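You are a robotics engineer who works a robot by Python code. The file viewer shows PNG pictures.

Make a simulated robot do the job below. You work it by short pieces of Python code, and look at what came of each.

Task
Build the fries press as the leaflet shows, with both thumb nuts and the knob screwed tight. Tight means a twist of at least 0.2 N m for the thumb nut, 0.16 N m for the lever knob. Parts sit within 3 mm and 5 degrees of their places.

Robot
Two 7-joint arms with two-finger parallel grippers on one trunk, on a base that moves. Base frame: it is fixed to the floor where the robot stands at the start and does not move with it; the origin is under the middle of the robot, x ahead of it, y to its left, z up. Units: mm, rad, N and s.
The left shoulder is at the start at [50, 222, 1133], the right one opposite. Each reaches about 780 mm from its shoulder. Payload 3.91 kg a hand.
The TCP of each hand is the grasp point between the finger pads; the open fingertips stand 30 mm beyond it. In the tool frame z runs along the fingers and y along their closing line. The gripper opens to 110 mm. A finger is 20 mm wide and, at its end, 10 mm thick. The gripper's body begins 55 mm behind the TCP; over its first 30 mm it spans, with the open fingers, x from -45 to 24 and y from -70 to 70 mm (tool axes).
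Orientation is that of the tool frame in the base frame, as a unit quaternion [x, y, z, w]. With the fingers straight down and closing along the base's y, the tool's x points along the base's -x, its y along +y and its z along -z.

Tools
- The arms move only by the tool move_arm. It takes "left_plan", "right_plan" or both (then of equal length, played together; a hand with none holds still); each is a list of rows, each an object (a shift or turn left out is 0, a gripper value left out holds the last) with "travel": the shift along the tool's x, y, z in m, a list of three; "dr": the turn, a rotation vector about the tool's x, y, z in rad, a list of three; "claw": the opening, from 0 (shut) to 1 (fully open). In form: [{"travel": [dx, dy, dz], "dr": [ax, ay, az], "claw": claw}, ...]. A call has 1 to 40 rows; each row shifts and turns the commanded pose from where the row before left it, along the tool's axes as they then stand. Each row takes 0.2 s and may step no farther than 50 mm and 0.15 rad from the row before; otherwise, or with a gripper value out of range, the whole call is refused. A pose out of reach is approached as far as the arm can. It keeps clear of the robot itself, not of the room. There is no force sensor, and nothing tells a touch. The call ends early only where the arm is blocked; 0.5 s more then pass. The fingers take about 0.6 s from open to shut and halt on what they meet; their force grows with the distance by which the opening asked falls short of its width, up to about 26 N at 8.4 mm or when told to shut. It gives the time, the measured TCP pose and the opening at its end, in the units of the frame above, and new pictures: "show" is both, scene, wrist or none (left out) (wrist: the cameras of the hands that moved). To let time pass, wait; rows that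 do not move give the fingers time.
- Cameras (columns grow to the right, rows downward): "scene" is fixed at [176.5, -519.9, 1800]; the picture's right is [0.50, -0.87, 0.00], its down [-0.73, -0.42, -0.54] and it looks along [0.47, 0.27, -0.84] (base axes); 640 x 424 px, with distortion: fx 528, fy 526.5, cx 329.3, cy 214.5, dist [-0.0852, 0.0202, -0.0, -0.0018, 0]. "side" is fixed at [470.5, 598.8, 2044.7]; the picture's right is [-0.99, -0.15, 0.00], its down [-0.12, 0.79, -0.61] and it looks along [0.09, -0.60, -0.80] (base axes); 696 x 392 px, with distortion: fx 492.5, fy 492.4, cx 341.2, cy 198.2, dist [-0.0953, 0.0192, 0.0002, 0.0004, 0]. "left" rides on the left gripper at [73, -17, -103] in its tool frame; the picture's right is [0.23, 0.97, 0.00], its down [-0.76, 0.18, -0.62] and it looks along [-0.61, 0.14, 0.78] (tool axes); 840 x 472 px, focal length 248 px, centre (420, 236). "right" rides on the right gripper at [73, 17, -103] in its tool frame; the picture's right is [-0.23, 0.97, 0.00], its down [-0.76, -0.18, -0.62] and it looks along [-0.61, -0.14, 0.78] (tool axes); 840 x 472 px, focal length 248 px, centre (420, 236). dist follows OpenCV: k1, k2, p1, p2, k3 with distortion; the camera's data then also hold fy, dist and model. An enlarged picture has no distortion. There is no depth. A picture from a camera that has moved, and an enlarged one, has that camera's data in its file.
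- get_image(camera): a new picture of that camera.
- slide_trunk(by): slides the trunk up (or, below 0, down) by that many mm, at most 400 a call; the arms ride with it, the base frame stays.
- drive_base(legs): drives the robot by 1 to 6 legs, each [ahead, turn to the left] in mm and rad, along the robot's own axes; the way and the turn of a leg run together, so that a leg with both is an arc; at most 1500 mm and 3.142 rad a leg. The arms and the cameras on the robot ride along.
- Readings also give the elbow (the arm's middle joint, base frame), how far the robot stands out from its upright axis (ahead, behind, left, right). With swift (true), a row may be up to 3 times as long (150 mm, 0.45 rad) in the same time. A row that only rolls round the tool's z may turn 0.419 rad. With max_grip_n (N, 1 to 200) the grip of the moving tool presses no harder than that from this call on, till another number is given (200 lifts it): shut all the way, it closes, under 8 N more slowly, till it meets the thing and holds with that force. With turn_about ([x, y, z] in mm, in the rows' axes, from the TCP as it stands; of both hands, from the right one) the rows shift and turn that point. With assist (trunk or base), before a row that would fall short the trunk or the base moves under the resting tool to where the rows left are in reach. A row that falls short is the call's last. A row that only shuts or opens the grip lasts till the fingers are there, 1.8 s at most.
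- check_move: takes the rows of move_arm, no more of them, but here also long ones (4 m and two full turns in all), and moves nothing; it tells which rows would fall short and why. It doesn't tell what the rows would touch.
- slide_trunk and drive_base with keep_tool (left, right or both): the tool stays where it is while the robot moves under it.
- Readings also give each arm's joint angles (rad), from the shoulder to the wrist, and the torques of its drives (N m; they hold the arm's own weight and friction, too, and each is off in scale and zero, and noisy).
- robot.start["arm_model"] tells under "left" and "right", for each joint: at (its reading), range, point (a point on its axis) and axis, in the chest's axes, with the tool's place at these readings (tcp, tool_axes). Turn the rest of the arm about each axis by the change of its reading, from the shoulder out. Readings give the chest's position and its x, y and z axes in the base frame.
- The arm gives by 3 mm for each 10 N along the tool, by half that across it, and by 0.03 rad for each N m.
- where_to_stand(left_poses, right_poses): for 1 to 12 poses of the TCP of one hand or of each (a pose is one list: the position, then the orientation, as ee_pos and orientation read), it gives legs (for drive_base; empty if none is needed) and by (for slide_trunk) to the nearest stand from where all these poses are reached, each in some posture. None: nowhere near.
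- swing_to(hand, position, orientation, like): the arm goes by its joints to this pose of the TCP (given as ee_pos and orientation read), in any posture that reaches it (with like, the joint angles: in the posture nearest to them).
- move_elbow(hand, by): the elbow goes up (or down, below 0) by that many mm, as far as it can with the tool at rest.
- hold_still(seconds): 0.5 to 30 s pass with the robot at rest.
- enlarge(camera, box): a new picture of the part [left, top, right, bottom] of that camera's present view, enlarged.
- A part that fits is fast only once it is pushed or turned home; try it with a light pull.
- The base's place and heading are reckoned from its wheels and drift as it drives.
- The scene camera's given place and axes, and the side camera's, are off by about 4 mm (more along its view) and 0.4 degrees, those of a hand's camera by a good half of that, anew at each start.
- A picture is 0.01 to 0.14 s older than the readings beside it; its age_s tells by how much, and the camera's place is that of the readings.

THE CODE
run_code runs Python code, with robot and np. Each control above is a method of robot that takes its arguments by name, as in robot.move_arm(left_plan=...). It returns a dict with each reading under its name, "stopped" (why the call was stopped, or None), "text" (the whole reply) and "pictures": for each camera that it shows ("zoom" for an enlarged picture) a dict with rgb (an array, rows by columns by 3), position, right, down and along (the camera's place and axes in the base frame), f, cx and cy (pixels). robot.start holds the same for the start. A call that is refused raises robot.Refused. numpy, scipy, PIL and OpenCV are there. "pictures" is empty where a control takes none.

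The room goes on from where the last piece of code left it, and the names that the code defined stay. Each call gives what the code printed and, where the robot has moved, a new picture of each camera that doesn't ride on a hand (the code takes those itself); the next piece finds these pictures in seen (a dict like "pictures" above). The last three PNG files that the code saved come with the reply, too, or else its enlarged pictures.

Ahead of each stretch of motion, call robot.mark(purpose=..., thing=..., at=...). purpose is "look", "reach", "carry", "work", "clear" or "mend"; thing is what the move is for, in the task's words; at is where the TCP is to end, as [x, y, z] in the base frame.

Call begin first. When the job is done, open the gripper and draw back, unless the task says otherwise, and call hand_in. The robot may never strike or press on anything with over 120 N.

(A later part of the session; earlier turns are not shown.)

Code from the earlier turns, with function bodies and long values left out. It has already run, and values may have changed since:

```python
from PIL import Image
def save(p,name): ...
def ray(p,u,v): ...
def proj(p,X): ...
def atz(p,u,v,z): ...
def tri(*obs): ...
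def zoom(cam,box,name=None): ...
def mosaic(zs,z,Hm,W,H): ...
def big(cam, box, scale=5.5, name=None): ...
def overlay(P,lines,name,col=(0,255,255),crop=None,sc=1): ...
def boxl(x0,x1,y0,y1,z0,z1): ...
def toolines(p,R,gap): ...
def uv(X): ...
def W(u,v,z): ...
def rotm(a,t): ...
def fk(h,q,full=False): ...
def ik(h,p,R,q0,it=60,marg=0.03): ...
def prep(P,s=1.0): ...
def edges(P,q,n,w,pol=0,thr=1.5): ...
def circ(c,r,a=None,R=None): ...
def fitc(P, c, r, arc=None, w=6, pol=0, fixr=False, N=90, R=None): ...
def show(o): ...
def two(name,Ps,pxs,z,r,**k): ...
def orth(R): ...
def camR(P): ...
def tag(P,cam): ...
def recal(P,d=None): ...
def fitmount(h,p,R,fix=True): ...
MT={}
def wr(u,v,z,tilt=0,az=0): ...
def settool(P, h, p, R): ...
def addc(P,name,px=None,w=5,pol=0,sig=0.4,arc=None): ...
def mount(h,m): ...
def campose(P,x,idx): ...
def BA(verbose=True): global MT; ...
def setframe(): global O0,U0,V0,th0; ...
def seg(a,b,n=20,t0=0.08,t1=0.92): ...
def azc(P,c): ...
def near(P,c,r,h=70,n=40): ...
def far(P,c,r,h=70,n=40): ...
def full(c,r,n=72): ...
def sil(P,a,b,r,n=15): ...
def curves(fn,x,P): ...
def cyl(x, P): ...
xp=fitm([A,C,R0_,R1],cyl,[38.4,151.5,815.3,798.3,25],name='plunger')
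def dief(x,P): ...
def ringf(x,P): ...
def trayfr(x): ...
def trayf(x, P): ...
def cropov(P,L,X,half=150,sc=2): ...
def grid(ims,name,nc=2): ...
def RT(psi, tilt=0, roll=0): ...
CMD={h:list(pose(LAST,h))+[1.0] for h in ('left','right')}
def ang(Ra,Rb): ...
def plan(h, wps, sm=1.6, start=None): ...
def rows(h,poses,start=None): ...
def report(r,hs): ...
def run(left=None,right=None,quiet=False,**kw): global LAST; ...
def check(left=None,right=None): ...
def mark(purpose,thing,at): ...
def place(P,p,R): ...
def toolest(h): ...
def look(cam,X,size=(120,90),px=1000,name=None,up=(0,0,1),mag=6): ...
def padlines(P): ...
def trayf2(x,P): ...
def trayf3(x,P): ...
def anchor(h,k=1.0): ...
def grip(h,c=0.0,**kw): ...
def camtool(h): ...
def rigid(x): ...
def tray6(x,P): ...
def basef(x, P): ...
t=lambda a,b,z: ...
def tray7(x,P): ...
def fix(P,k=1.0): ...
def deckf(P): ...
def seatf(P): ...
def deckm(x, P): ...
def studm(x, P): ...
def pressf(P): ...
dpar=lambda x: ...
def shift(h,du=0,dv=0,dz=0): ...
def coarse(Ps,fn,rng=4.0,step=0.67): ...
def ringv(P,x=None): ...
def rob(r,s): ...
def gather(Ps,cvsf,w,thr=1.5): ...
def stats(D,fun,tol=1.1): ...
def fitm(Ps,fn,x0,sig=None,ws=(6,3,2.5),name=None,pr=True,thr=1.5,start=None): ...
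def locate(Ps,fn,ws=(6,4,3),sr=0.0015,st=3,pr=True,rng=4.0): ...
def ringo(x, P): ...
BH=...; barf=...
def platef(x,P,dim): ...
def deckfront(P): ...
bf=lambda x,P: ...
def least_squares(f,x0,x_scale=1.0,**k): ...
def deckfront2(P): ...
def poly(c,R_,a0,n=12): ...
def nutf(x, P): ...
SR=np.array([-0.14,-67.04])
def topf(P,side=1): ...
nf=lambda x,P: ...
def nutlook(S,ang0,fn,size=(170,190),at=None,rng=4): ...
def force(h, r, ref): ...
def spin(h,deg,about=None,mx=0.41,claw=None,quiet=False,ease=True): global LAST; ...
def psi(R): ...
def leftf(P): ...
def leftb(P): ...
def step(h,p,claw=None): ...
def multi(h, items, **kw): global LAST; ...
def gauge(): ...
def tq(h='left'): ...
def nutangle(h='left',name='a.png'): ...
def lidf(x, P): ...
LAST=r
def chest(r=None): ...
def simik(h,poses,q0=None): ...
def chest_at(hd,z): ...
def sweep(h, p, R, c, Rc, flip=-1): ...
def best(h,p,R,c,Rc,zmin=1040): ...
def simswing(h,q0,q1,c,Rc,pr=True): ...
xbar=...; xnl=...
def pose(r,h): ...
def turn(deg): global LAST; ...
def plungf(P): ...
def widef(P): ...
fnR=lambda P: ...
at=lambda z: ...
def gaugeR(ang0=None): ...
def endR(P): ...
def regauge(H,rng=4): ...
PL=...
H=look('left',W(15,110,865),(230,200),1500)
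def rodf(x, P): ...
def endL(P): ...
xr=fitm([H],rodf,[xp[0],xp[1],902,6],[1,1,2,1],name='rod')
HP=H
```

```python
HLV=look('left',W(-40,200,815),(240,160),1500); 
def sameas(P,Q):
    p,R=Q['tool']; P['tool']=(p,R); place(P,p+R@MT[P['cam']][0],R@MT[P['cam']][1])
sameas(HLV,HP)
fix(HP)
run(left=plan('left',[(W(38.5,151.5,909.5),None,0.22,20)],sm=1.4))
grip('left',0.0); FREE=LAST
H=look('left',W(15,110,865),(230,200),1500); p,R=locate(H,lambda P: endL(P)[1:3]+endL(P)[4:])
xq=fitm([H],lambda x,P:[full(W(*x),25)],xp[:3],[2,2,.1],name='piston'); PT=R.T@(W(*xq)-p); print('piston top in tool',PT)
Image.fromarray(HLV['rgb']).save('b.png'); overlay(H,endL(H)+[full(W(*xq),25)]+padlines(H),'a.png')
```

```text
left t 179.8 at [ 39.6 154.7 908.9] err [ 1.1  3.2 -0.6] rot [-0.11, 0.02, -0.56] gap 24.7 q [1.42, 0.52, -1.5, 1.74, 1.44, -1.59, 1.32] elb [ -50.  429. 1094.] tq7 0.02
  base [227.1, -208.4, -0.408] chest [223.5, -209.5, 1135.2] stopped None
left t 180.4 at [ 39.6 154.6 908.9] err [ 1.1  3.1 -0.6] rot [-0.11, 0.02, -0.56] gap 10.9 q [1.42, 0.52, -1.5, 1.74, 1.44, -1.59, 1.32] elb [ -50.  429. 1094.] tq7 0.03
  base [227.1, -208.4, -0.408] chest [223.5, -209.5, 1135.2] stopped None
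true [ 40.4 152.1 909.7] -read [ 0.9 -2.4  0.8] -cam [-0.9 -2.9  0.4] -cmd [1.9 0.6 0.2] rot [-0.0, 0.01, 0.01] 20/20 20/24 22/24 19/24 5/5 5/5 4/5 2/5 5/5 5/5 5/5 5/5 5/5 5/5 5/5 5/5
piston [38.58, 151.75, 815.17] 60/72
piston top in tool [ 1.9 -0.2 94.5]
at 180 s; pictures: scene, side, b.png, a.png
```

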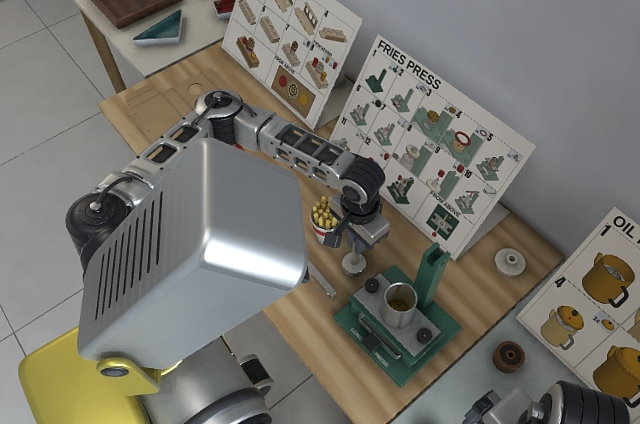

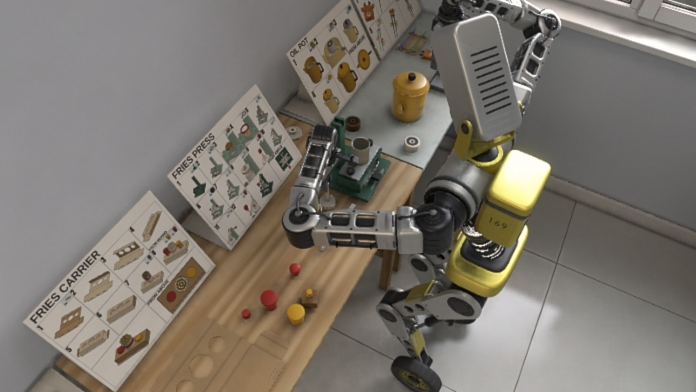

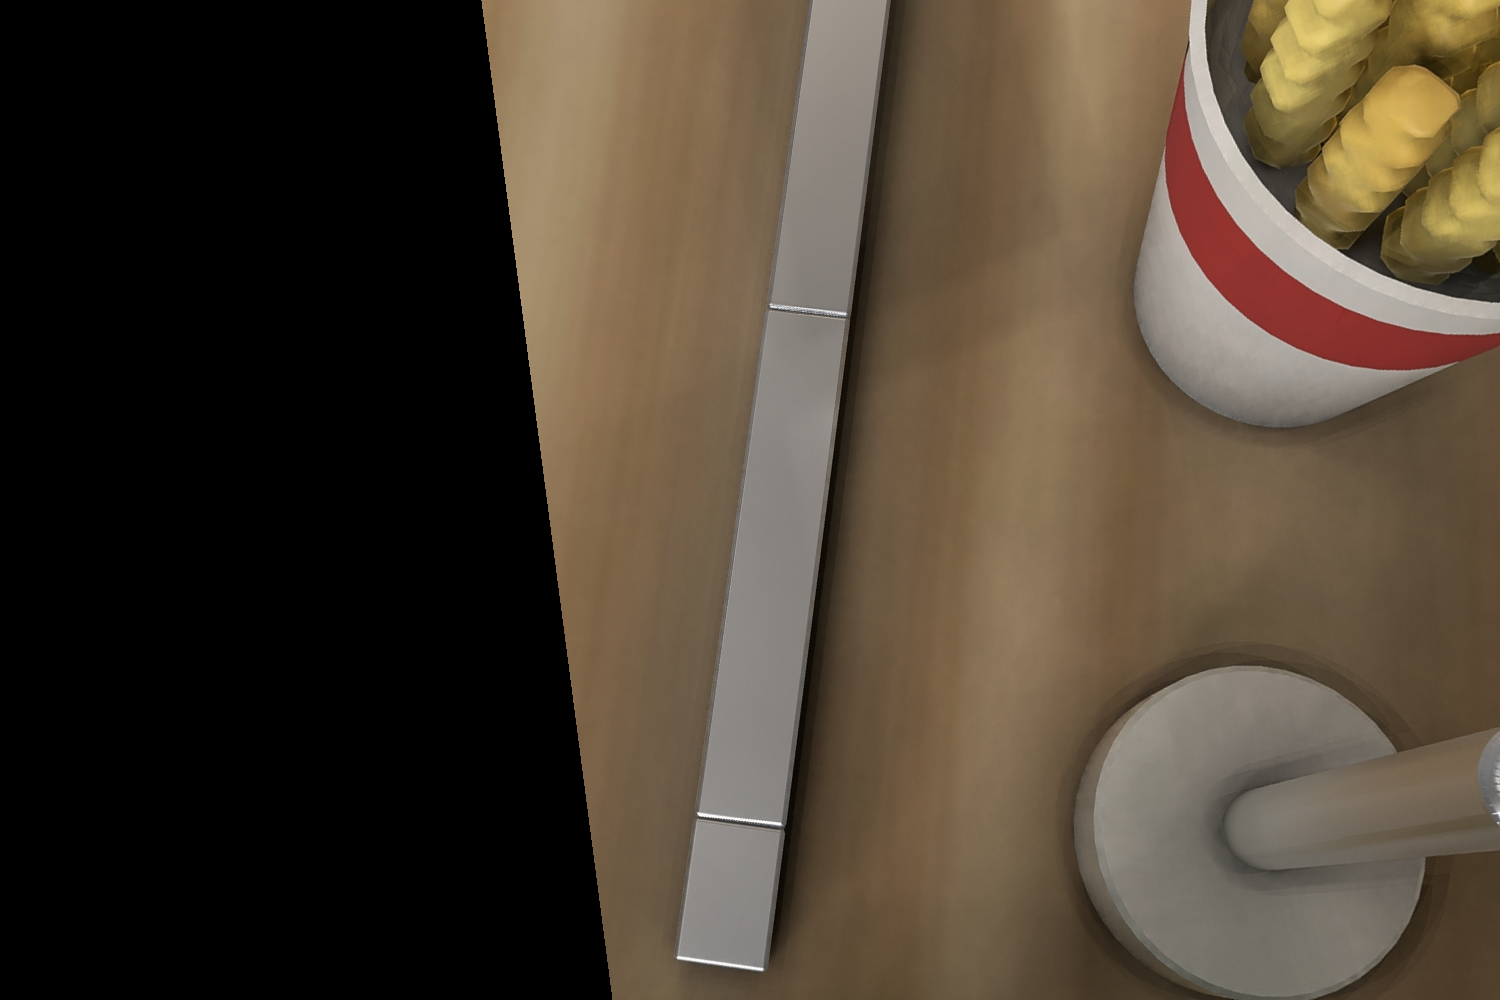

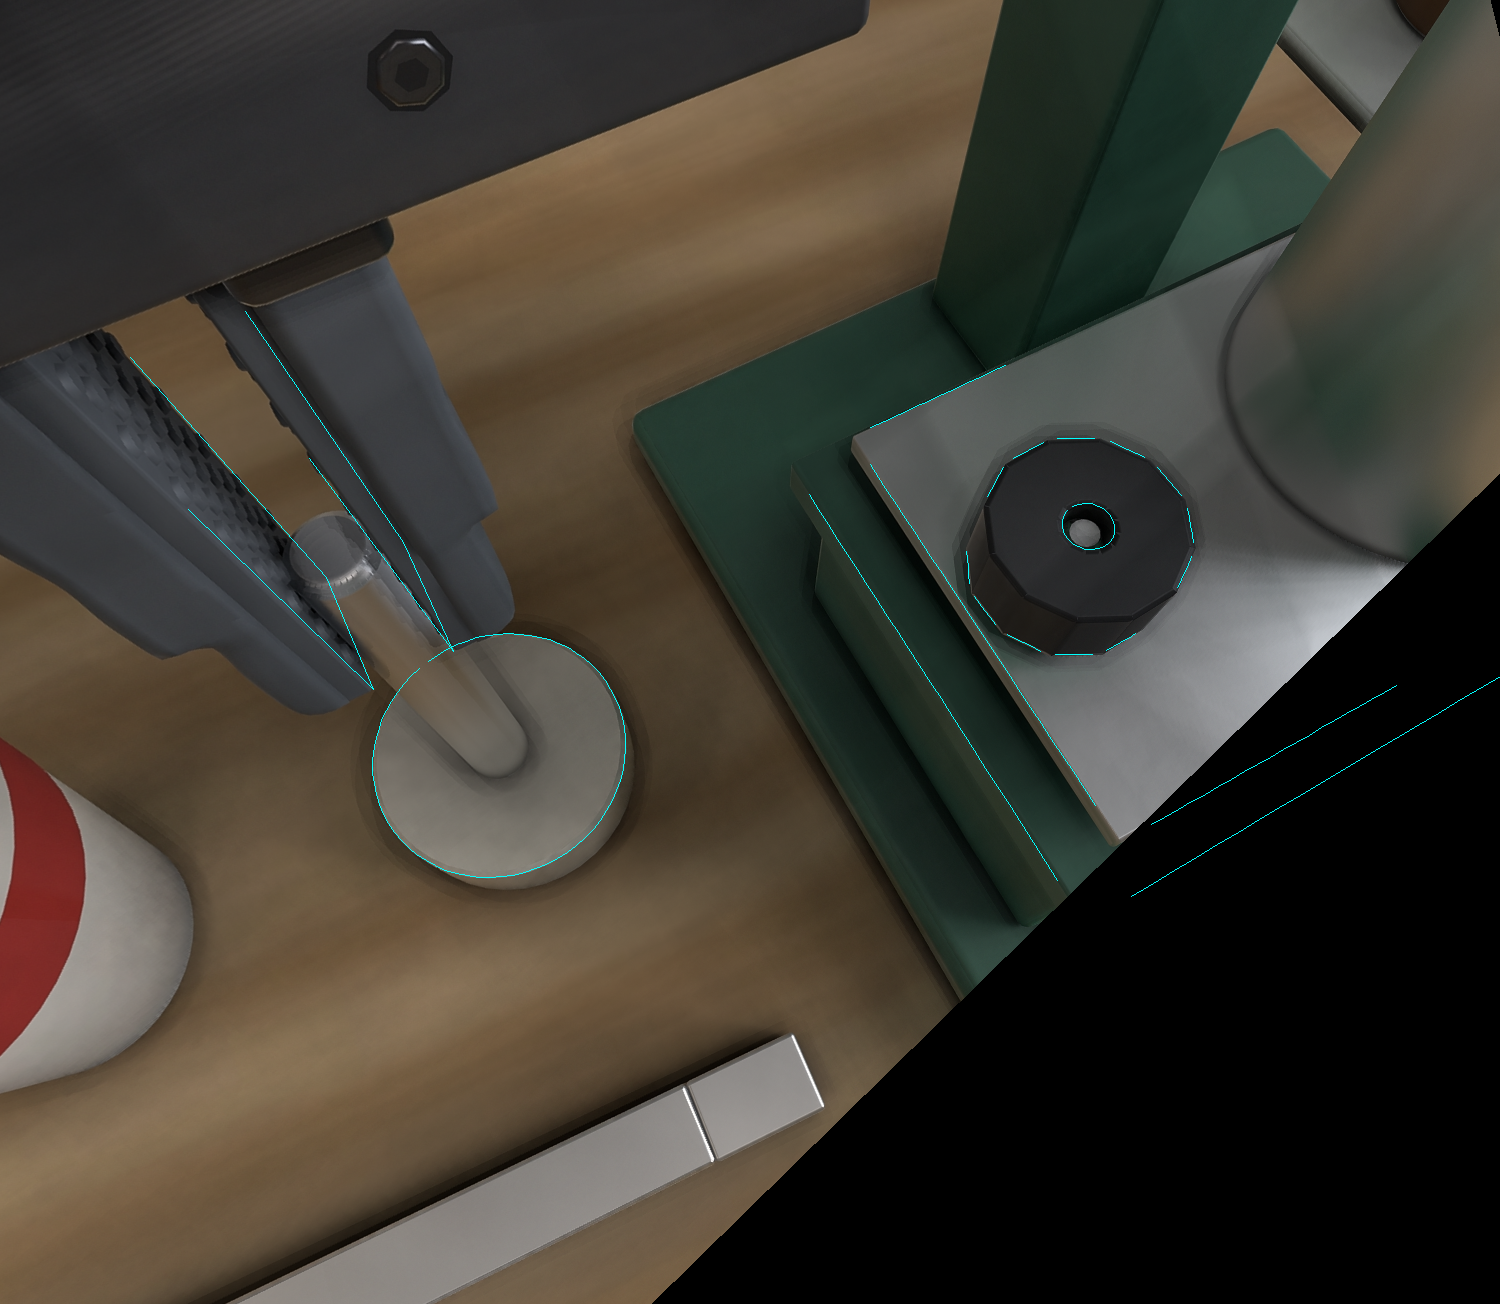

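```python
mark('carry','plunger',W(0.9,0.3,989.8))
BC=uv(rigid(xbar)(0,0,BH)); print(BC,BH)
R0=CMD['left'][1]
hov=W(BC[0],BC[1],961+16.9)-R0@PT
PL=plan('left',[(W(38,150,975),None,None,25),(W(20,110,1055),None,None,40),(W(3,55,1082),None,None,40),(hov+[0,0,6],None,None,30),(hov,None,None,15)],sm=1.8)
for (a,b,c),s in zip(PL,simik('left',PL)): print(uv(a),round(a[2]-111.4),np.round(s[0],2),round(s[1],1))
run(left=PL); FREE=LAST
H=look('left',W(0,0,930),(230,200),1500); HB=H
def midf(P):
    t=rigid(xbar); a,b=34.85,80.0
    return [seg(t(-a,-79,0),t(-a,79,0),40),seg(t(-a,b,0),t(a,b,0),24),seg(t(-a,-b,0),t(a,-b,0),24),seg(W(-42,-85,866.1),W(-42,85,866.1),40),seg(W(-42,86,866.1),W(42,86,866.1),24),seg(W(-42,-86,866.1),W(42,-86,866.1),24)]+nf(xnl,P)
p,R=pose(LAST,'left')
overlay(H,midf(H)+[full(p+R@PT,25),barf(xbar,H)[2]],'a.png')
```

```text
[ -1.    0.4 948.6] 69.0
[ 38.4 151.3 916.4] 805 [ 1.4  0.5 -1.5  1.8  1.4 -1.6  1.3] 0.1
[ 38.3 150.9 935.5] 824 [ 1.5  0.5 -1.5  1.8  1.5 -1.6  1.3] 0.0
[ 38.  150.  959.4] 848 [ 1.5  0.5 -1.4  1.8  1.5 -1.7  1.4] 0.0
[ 34.8 142.9 987. ] 876 [ 1.6  0.5 -1.4  1.7  1.6 -1.7  1.4] 0.0
[  28.   127.9 1019.2] 908 [ 1.6  0.4 -1.4  1.7  1.6 -1.8  1.4] 0.0
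[  20.  108. 1049.] 938 [ 1.7  0.3 -1.4  1.7  1.7 -1.8  1.4] 0.0
[  10.7   79.8 1069.7] 958 [ 1.7  0.3 -1.3  1.6  1.7 -1.8  1.5] 0.0
[   3.9   48.7 1079.2] 968 [ 1.7  0.1 -1.3  1.5  1.7 -1.8  1.5] 0.0
[   1.6   20.3 1079.4] 968 [ 1.8  0.1 -1.3  1.4  1.7 -1.8  1.5] 0.0
[   1.     3.5 1075.2] 964 [ 1.7  0.  -1.4  1.4  1.7 -1.8  1.5] 0.0
[   0.9    0.6 1072.4] 961 [ 1.7 -0.  -1.4  1.4  1.7 -1.8  1.5] 0.0
left t 182.9 at [   0.7    4.7 1072.2] err [-0.2  4.1 -0.2] rot [-0.11, 0.02, -0.45] gap 10.9 q [1.81, 0.03, -1.44, 1.38, 1.78, -1.74, 1.49] elb [ -39.  285. 1208.] tq7 -0.09
  base [227.1, -208.4, -0.408] chest [225.0, -209.6, 1135.0] stopped None
at 183 s; pictures: scene, side, a.png
```

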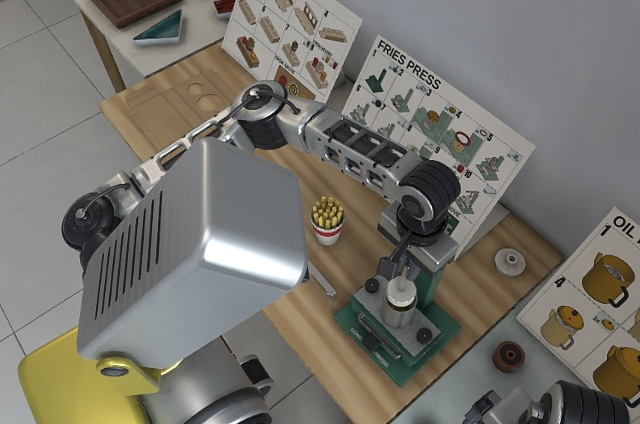

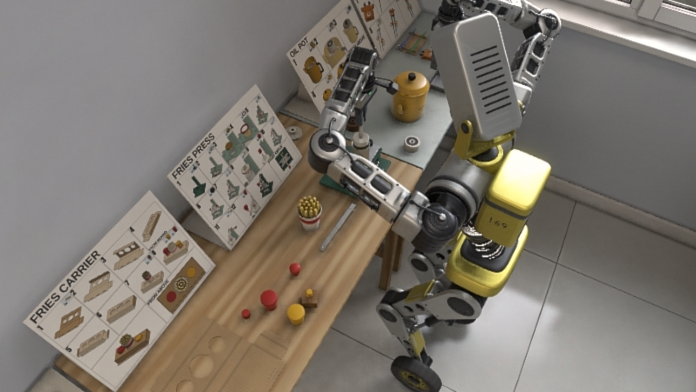

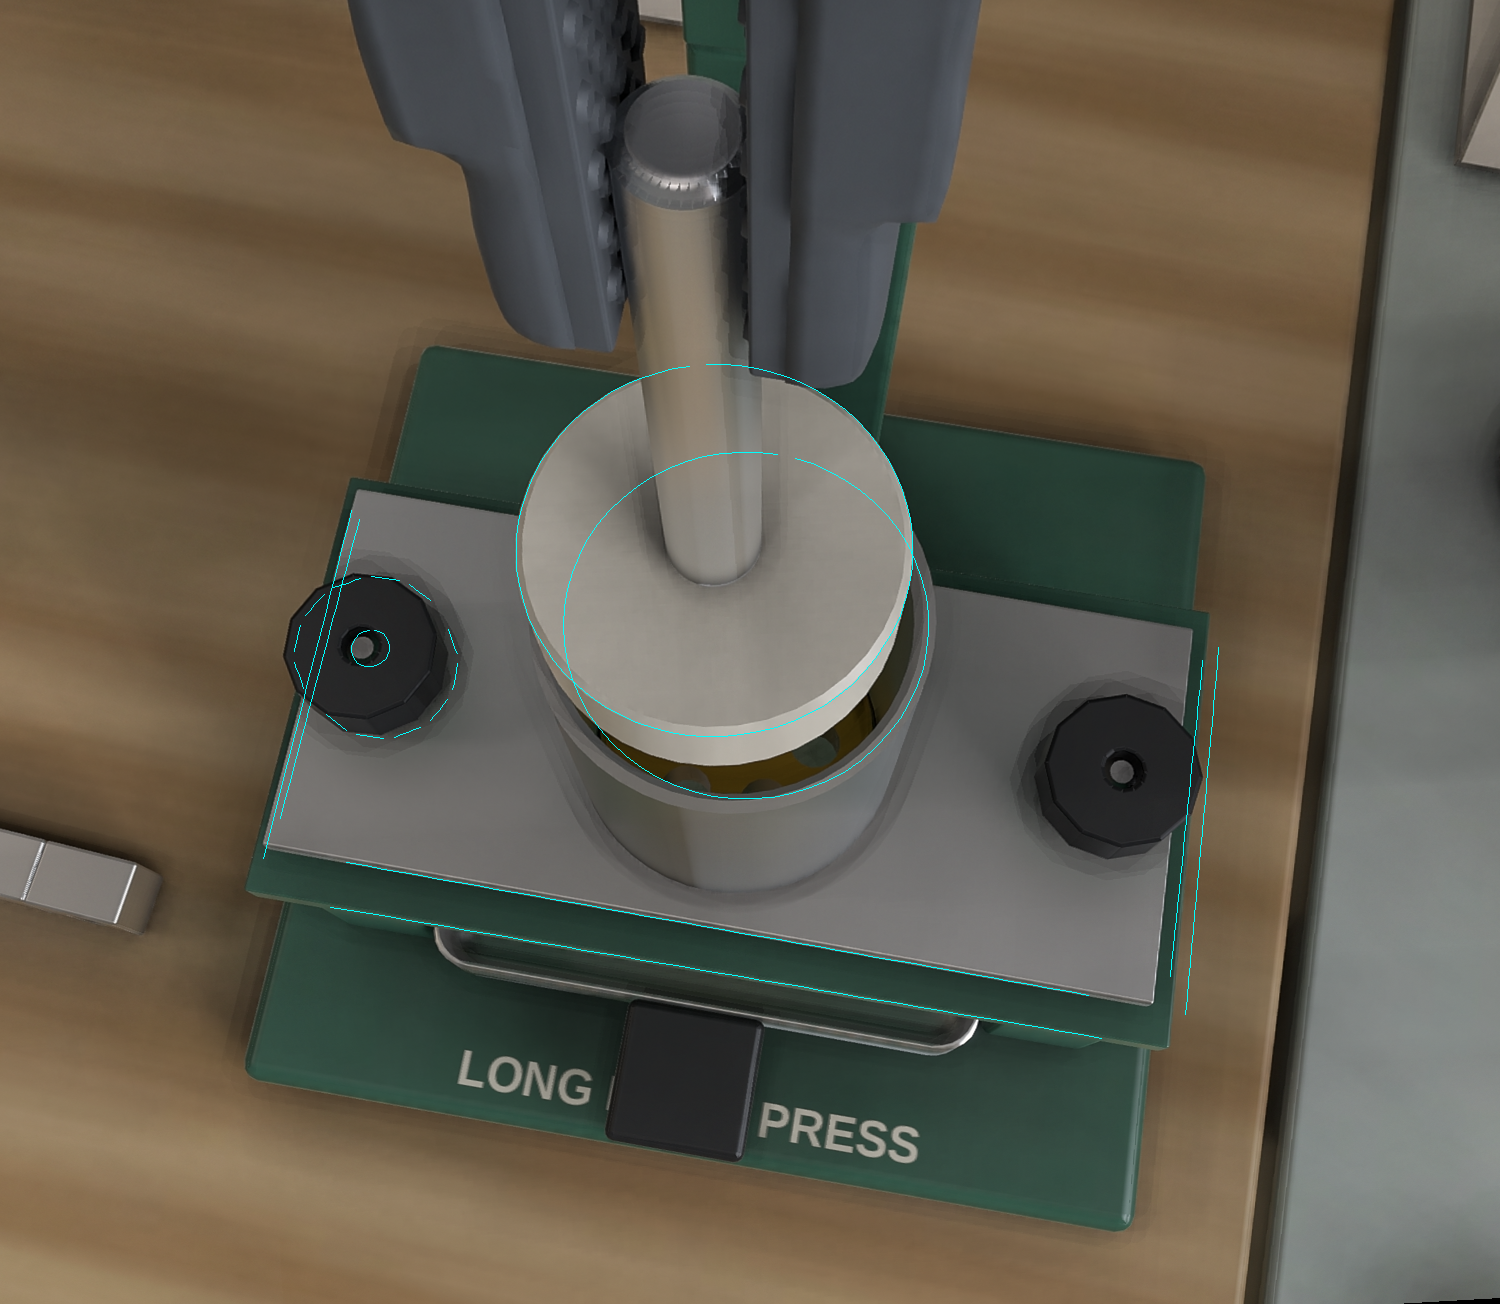

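```python
def deckf(P): return [seg(W(-42,-85,866.1),W(-42,85,866.1),40),seg(W(-42,86,866.1),W(-16,86,866.1),14),seg(W(-42,-86,866.1),W(-16,-86,866.1),14),seg(W(22,86,866.1),W(42,86,866.1),12),seg(W(22,-86,866.1),W(42,-86,866.1),12),seg(W(42,50,866.1),W(42,85,866.1),14),seg(W(42,-45,866.1),W(42,-85,866.1),14)]
p,R=locate(HB,lambda P: deckf(P)+nf(xnl,P),rng=5)
xnr=fitm([HB],nf,[*SR,896.5,0],[1,1,1,20],name='nutR',ws=(10,5,3,2.5))
def plat2(x,P):
    t=rigid(x); a,b=34.85,80.0
    return [seg(t(-a,-79,0),t(-a,79,0),40),seg(t(-a,b,0),t(-16,b,0),12),seg(t(-a,-b,0),t(-16,-b,0),12),seg(t(18,b,0),t(a,b,0),12),seg(t(18,-b,0),t(a,-b,0),12),seg(t(a,48,0),t(a,79,0),14),seg(t(a,-36,0),t(a,-79,0),14),near(P,t(0,0,BH),26,80,40)]
xb2=fitm([HB],plat2,xbar,[1,1,.1,1,.1,.1],name='barrel'); print(xbar)
xq=fitm([HB],lambda x,P:[full(W(*x),25)],uv(p+R@PT),[2,2,.3],name='piston'); print('in tool',R.T@(W(*xq)-p))
xq2=fitm([HB],lambda x,P:[near(P,W(*x),25,50)],xq-[0,0,14.7],[2,2,.3],name='piston low')
overlay(HB,deckf(HB)+plat2(xb2,HB)+nf(xnl,HB)+nf(xnr,HB)+[full(W(*xq),25),near(HB,W(*xq2),25,50)],'a.png')
S=look('scene',W(0,0,960),(120,120),900); overlay(S,[full(W(*xq),25),barf(xb2,S)[2]],'b.png')
```

```text
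true [   0.1    2.4 1073.3] -read [-0.6 -2.3  1.1] -cam [-1.1 -1.6 -0.5] -cmd [-0.8  1.8  0.9] rot [-0.02, 0.0, 0.05] 40/40 14/14 14/14 12/12 12/12 14/14 10/14 15/24 5/5 5/5 5/5 5/5 5/5 5/5 5/5 5/5 5/5 4/5 5/5 5/5
nutR [-0.12, -67.22, 896.57, 3.7] 15/24 5/5 5/5 4/5 5/5 5/5 5/5 5/5 3/5 5/5 5/5 5/5 5/5
barrel [-0.8, 0.06, 879.64, -0.54, -0.06, -0.08] 40/40 12/12 12/12 12/12 12/12 14/14 14/14 36/40
[ -1.    0.2 879.6  -0.6   0.   -0.1]
piston [-1.76, 2.08, 978.91] 57/72
in tool [ 1.9 -0.1 94.4]
piston low [-1.89, 2.0, 964.21] 40/40
at 183 s; pictures: a.png, b.png
```

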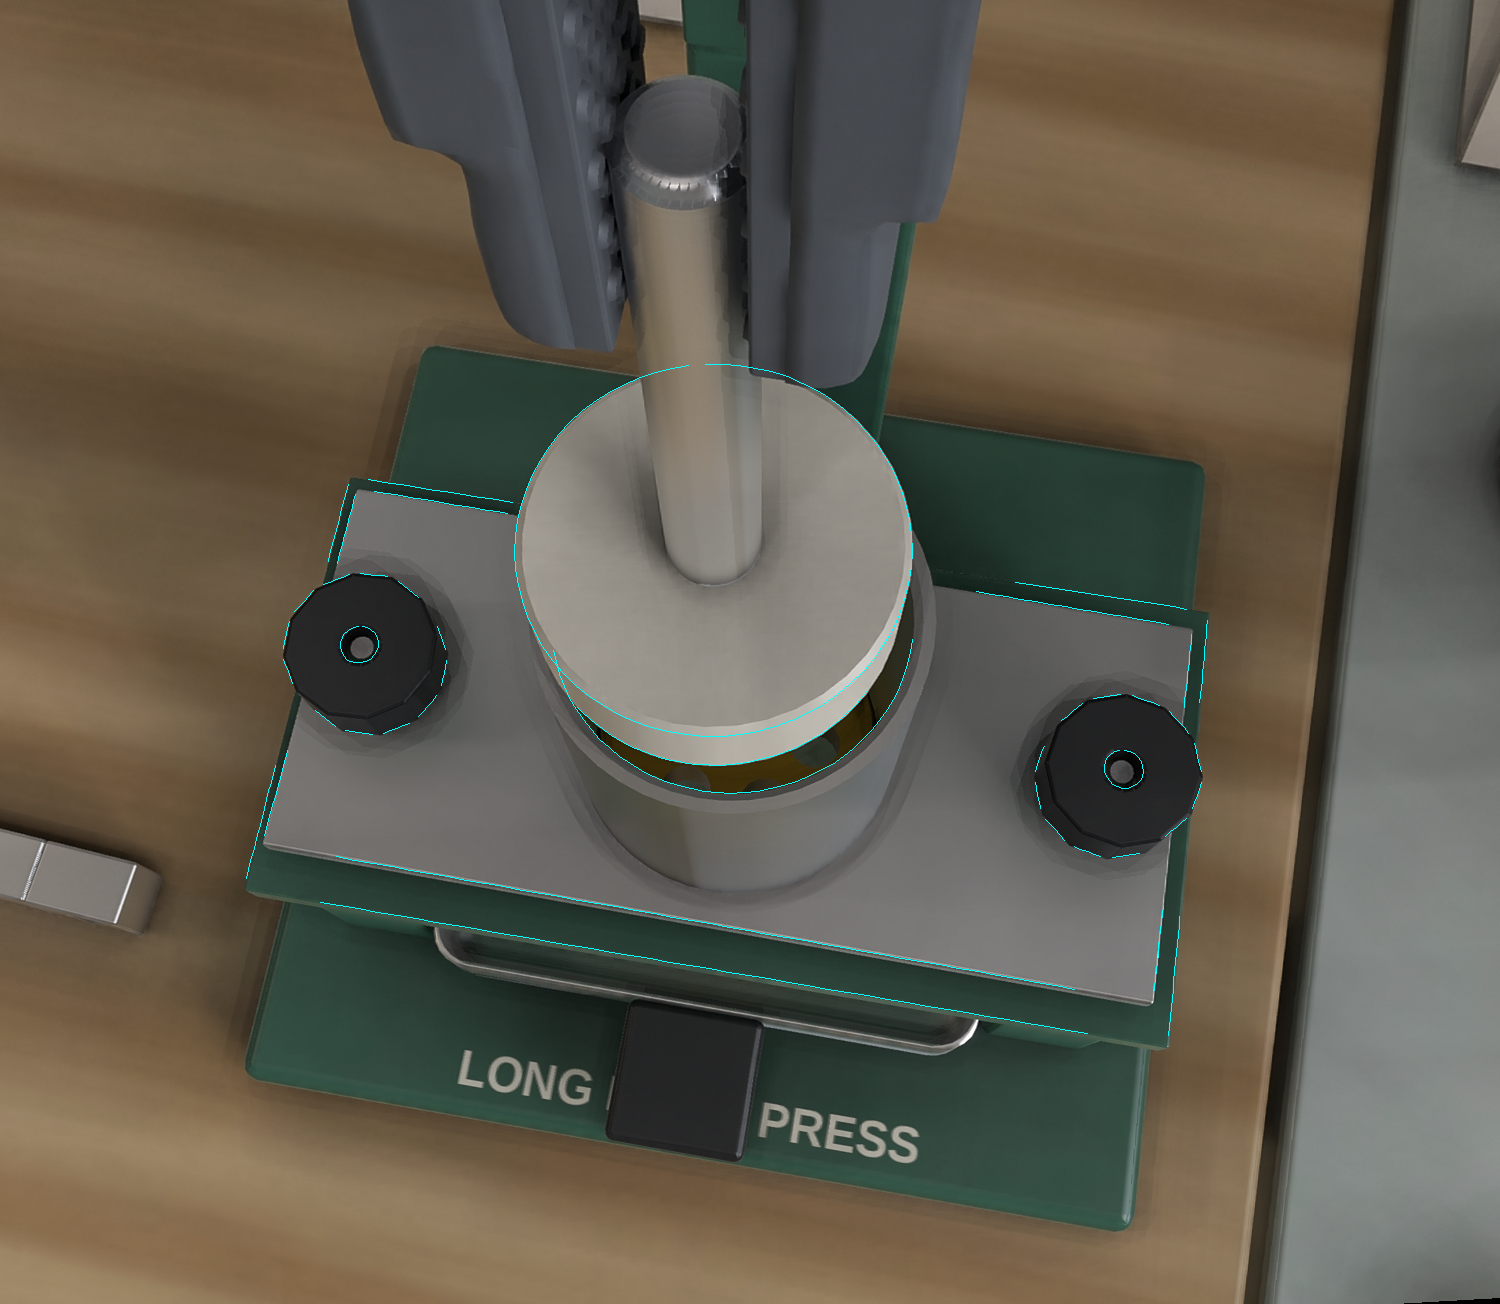

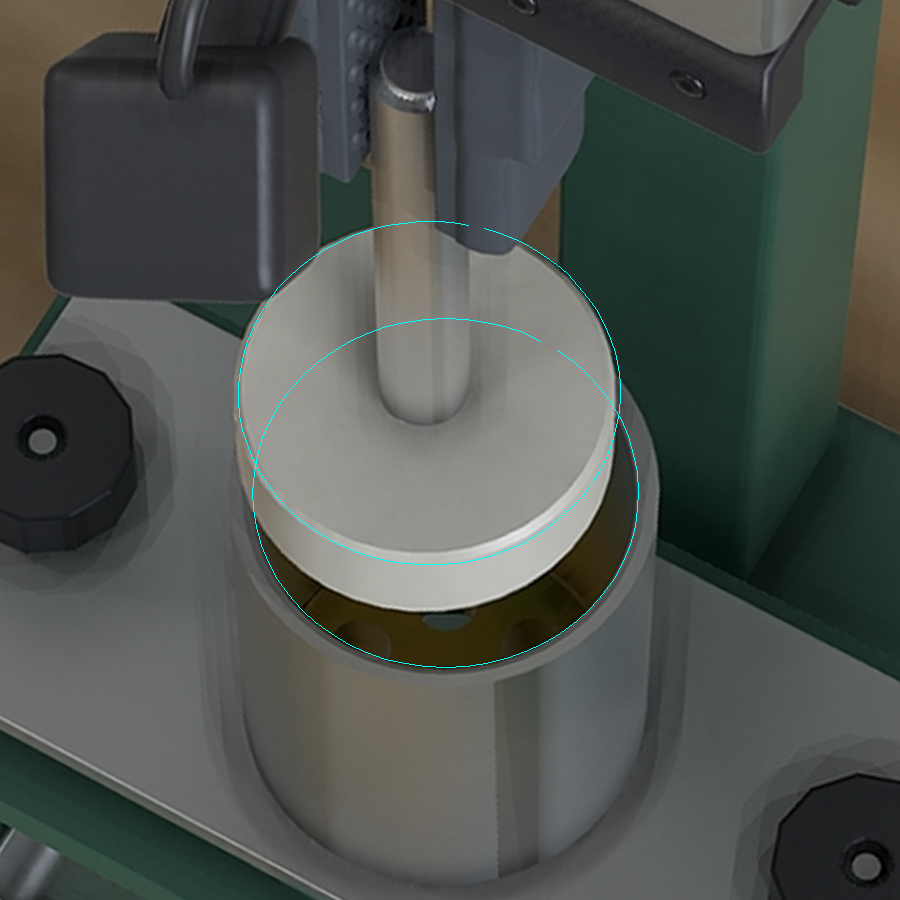

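```python
xbar=xb2.copy(); BC=uv(rigid(xbar)(0,0,BH))
fix(HB); PT=np.array([1.95,-0.2,94.4]); R0=CMD['left'][1]
atp=lambda zb: W(BC[0],BC[1],zb+16.9)-R0@PT
run(left=plan('left',[(atp(956),None,None,5),(atp(942),None,None,6)],sm=1.2)); f=force('left',LAST,FREE); print(f)
p,R=pose(LAST,'left')
if f[2]<6 and p[2]-CMD['left'][0][2]<3:
    run(left=plan('left',[(atp(886),None,None,16),(atp(877.5),None,None,6)],sm=1.4)); print(force('left',LAST,FREE))
H=look('left',W(0,0,930),(230,200),1500); p,R=locate(H,lambda P: deckf(P)[:3]+nf(xnl,P)+nf(xnr,P),rng=5)
print('piston bottom',uv(p+R@PT)-[0,0,16.9])
overlay(H,deckf(H)+[barf(xbar,H)[2]]+nf(xnl,H)+nf(xnr,H),'a.png')
```

```text
left t 184.4 at [   1.2    0.6 1052.4] err [ 0.1  0.2 -0.9] rot [-0.1, 0.13, -0.45] gap 10.9 q [1.78, 0.02, -1.48, 1.4, 1.76, -1.7, 1.49] elb [ -38.  285. 1202.] tq7 -0.05
  base [227.1, -208.4, -0.408] chest [224.9, -209.6, 1137.4] stopped None
[ 0.   0.2 -0.3]
left t 186.1 at [  2.9   1.8 989.1] err [1.9 1.4 0.3] rot [-0.1, 0.13, -0.33] gap 10.6 q [1.67, 0.04, -1.55, 1.45, 1.67, -1.6, 1.51] elb [ -31.  288. 1167.] tq7 -0.05
  base [227.1, -208.4, -0.408] chest [224.7, -209.6, 1137.4] stopped None
[1.1 0.4 3.4]
true [  2.2  -0.3 990. ] -read [-0.7 -2.   0.9] -cam [ 0.2 -3.1  1.2] -cmd [ 1.1 -0.6  1.2] rot [-0.01, -0.01, -0.02] 40/40 5/14 14/14 17/24 5/5 5/5 5/5 5/5 5/5 5/5 5/5 5/5 5/5 5/5 5/5 5/5 17/24 5/5 5/5 3/5 5/5 5/5 5/5 5/5 5/5 5/5 5/5 5/5 5/5
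piston bottom [  0.1  -0.7 878.7]
at 186 s; pictures: scene, side, a.png
```

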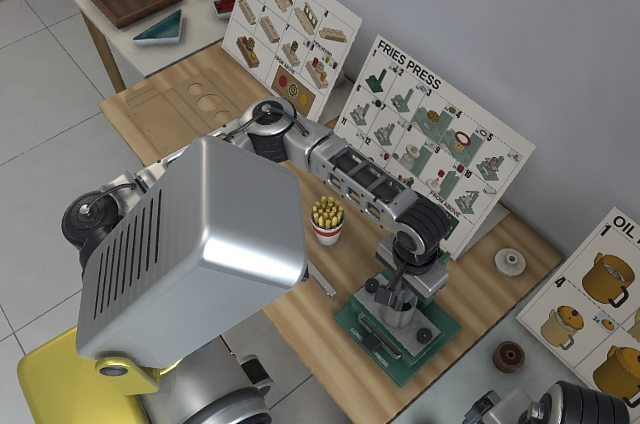

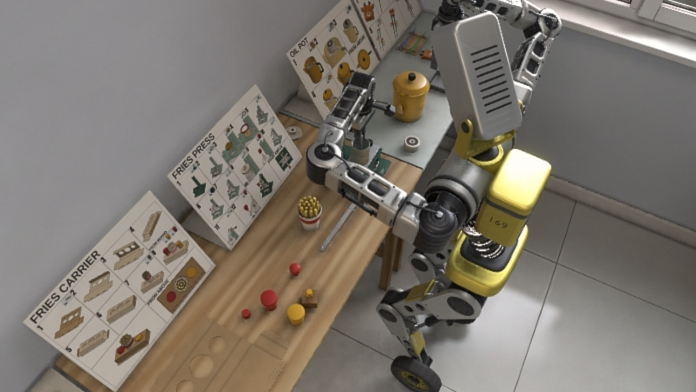

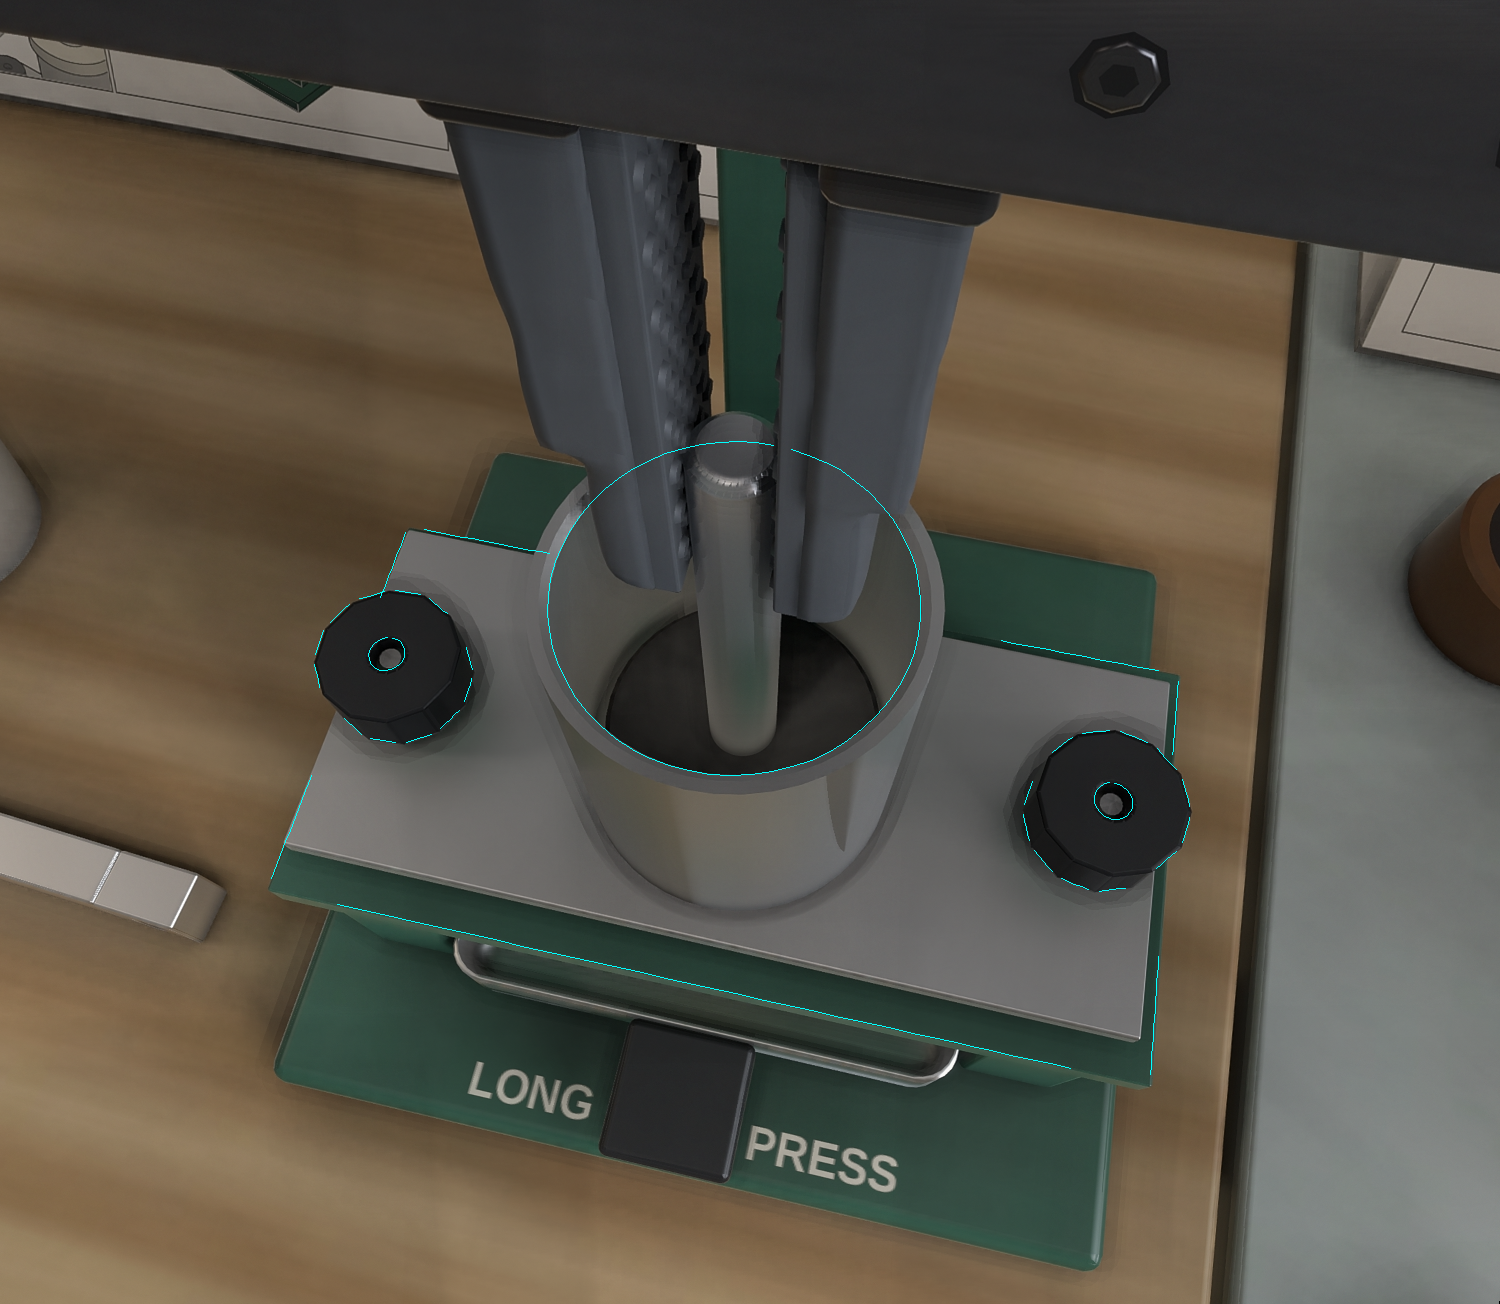

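```python
HPL=H
CAP=np.array([61.9,584.5,814.5])
Sc=look('scene',W(20,520,815),(260,260),900); Sd=look('side',W(20,520,815),(260,260),900)
Ls=[full(W(*CAP),11),full(W(17,530,850),24.5),full(W(-68,533,850),24.5),full(W(-73,469.6,857),7),full(W(6.3,411.9,833),15)]
overlay(Sc,Ls,'a.png'); overlay(Sd,Ls,'b.png')
st=[CMD['left'][0],CMD['left'][1],0.25]
PL=plan('left',[(shift('left',0,0,42),None,None,22),(W(10,70,1040),RT(5),None,40),(W(50,480,965),RT(30),0.36,48),(W(60,572,925),RT(35),None,40),(W(CAP[0],CAP[1],868),RT(35),None,25)],sm=1.6,start=st)
for (a,b,c),s in zip(PL,simik('left',PL)): print(uv(a),round(psi(b)),np.round(s[0],2),round(s[1],1),uv(s[3][3]).round())
```

```text
[  1.1   0.4 995.9] 0 [ 1.7  0.  -1.5  1.4  1.7 -1.6  1.5] 0.1 [ -32.  287. 1171.]
[   1.1    0.5 1014.9] 0 [ 1.7  0.  -1.5  1.4  1.7 -1.6  1.5] 0.0 [ -34.  286. 1181.]
[   2.9   14.9 1030.6] 1 [ 1.7  0.1 -1.5  1.5  1.7 -1.7  1.5] 0.0 [ -33.  299. 1188.]
[   7.4   50.4 1036.9] 4 [ 1.7  0.2 -1.5  1.6  1.7 -1.7  1.6] 0.0 [ -32.  334. 1190.]
[  12.2   93.1 1035.3] 6 [ 1.7  0.3 -1.5  1.7  1.8 -1.7  1.6] 0.0 [ -35.  375. 1187.]
[  16.8  139.5 1027.3] 9 [ 1.7  0.5 -1.5  1.8  1.7 -1.7  1.6] 0.0 [ -45.  419. 1180.]
[  21.3  186.1 1018.8] 12 [ 1.7  0.6 -1.5  1.9  1.7 -1.7  1.6] 0.0 [ -61.  461. 1173.]
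[  25.9  232.7 1010.2] 15 [ 1.7  0.8 -1.5  1.9  1.7 -1.7  1.5] 0.0 [ -82.  498. 1166.]
[  30.4  279.3 1001.7] 18 [ 1.7  0.9 -1.5  1.9  1.7 -1.7  1.4] 0.0 [-108.  531. 1159.]
[ 35.  326.  993.2] 21 [ 1.7  1.1 -1.5  1.9  1.7 -1.7  1.4] 0.0 [-135.  557. 1153.]
[ 39.5 372.6 984.7] 23 [ 1.6  1.2 -1.5  1.9  1.6 -1.7  1.3] 0.0 [-162.  577. 1148.]
[ 44.1 419.2 976.1] 26 [ 1.6  1.3 -1.5  1.9  1.6 -1.6  1.2] 0.0 [-186.  592. 1144.]
[ 48.6 464.9 967. ] 29 [ 1.6  1.3 -1.6  1.8  1.6 -1.6  1.1] 0.0 [-206.  601. 1141.]
[ 52.7 505.1 954. ] 31 [ 1.6  1.4 -1.6  1.7  1.6 -1.6  1. ] 0.0 [-218.  606. 1139.]
[ 56.7 541.4 938.3] 33 [ 1.6  1.4 -1.6  1.6  1.6 -1.5  0.9] 0.0 [-224.  608. 1136.]
[ 59.7 568.4 920.1] 35 [ 1.5  1.4 -1.6  1.5  1.6 -1.5  0.8] 0.0 [-225.  609. 1134.]
[ 60.9 578.1 897.1] 35 [ 1.5  1.4 -1.6  1.5  1.6 -1.4  0.8] 0.0 [-223.  608. 1130.]
[ 61.6 582.8 875.8] 35 [ 1.4  1.4 -1.7  1.4  1.6 -1.4  0.8] 0.0 [-220.  607. 1126.]
[ 61.9 584.5 868. ] 35 [ 1.4  1.4 -1.7  1.4  1.6 -1.3  0.8] 0.0 [-218.  606. 1125.]
at 186 s; pictures: a.png, b.png
```

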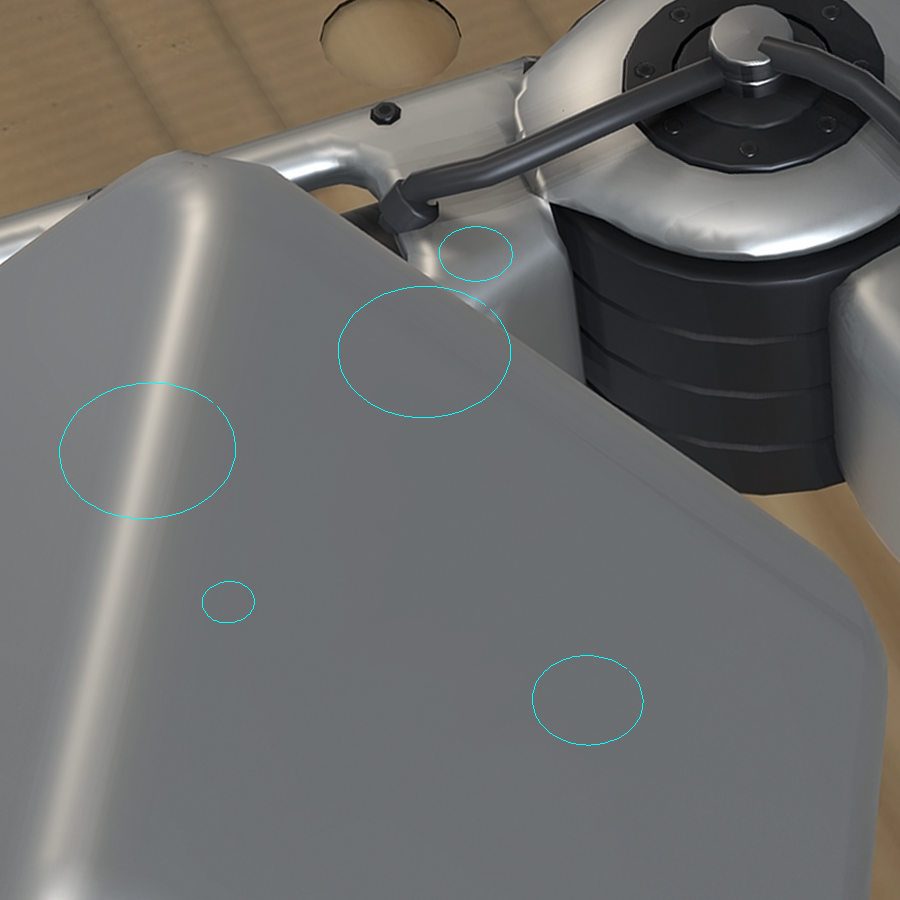

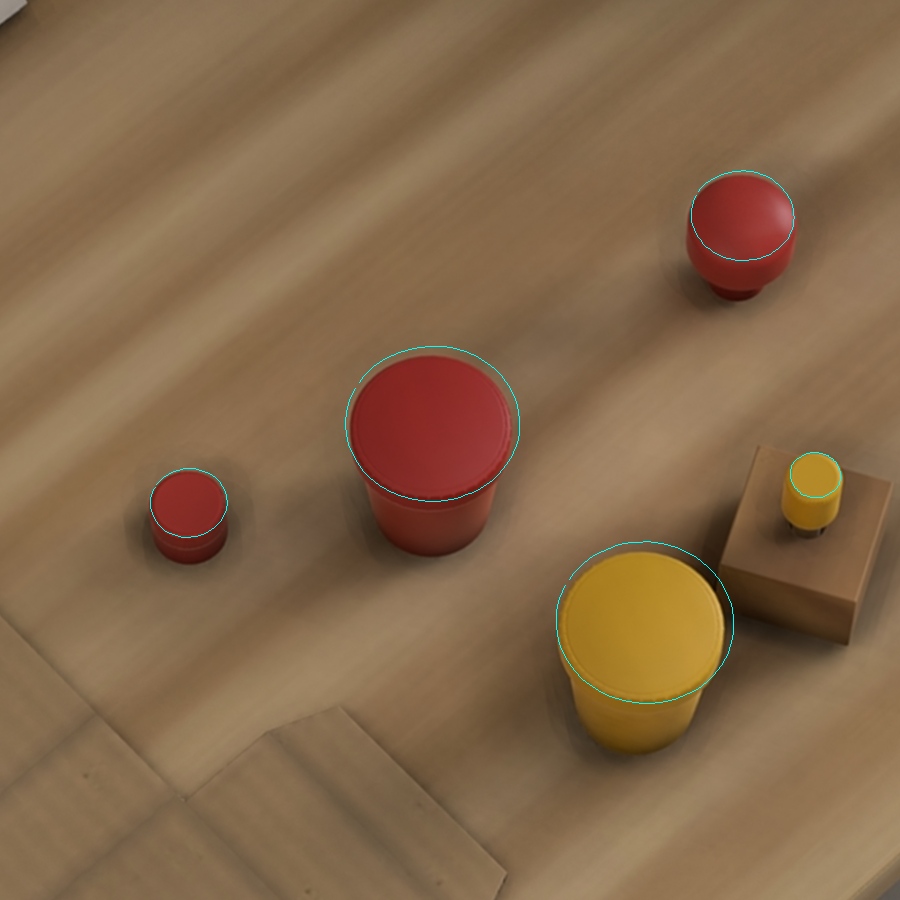

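```python
mark('clear','plunger',shift('left',0,0,42))
grip('left',0.25)
if check(left=PL):
    run(left=PL[:3],quiet=True) if False else None
    mark('reach','cap',W(CAP[0],CAP[1],831))
    run(left=PL)
    H=look('left',W(CAP[0],CAP[1],820),(130,110),1300); HC=H
    overlay(H,[full(W(*CAP),11),near(H,W(CAP[0],CAP[1],798.3),11)]+padlines(H),'a.png')
    S=look('scene',W(0,0,960),(120,120),900); overlay(S,[full(W(0,0,982.4),6),barf(xbar,S)[2]],'b.png')
```

```text
left t 186.7 at [  2.8   0.7 988.5] err [ 1.7  0.3 -0.3] rot [-0.1, 0.13, -0.33] gap 27.8 q [1.67, 0.04, -1.55, 1.45, 1.66, -1.6, 1.51] elb [ -30.  289. 1166.] tq7 -0.03
  base [227.2, -208.4, -0.408] chest [224.8, -209.6, 1137.3] stopped None
19 rows: every row is in reach
left t 191.0 at [ 66.9 584.7 866. ] err [ 5.   0.2 -2. ] rot [-0.11, -0.02, -0.25] gap 39.7 q [1.35, 1.35, -1.57, 1.39, 1.57, -1.34, 0.74] elb [-214.  605. 1119.] tq7 -0.05
  base [227.1, -208.4, -0.408] chest [224.3, -208.8, 1141.1] stopped None
at 191 s; pictures: scene, side, a.png, b.png
```

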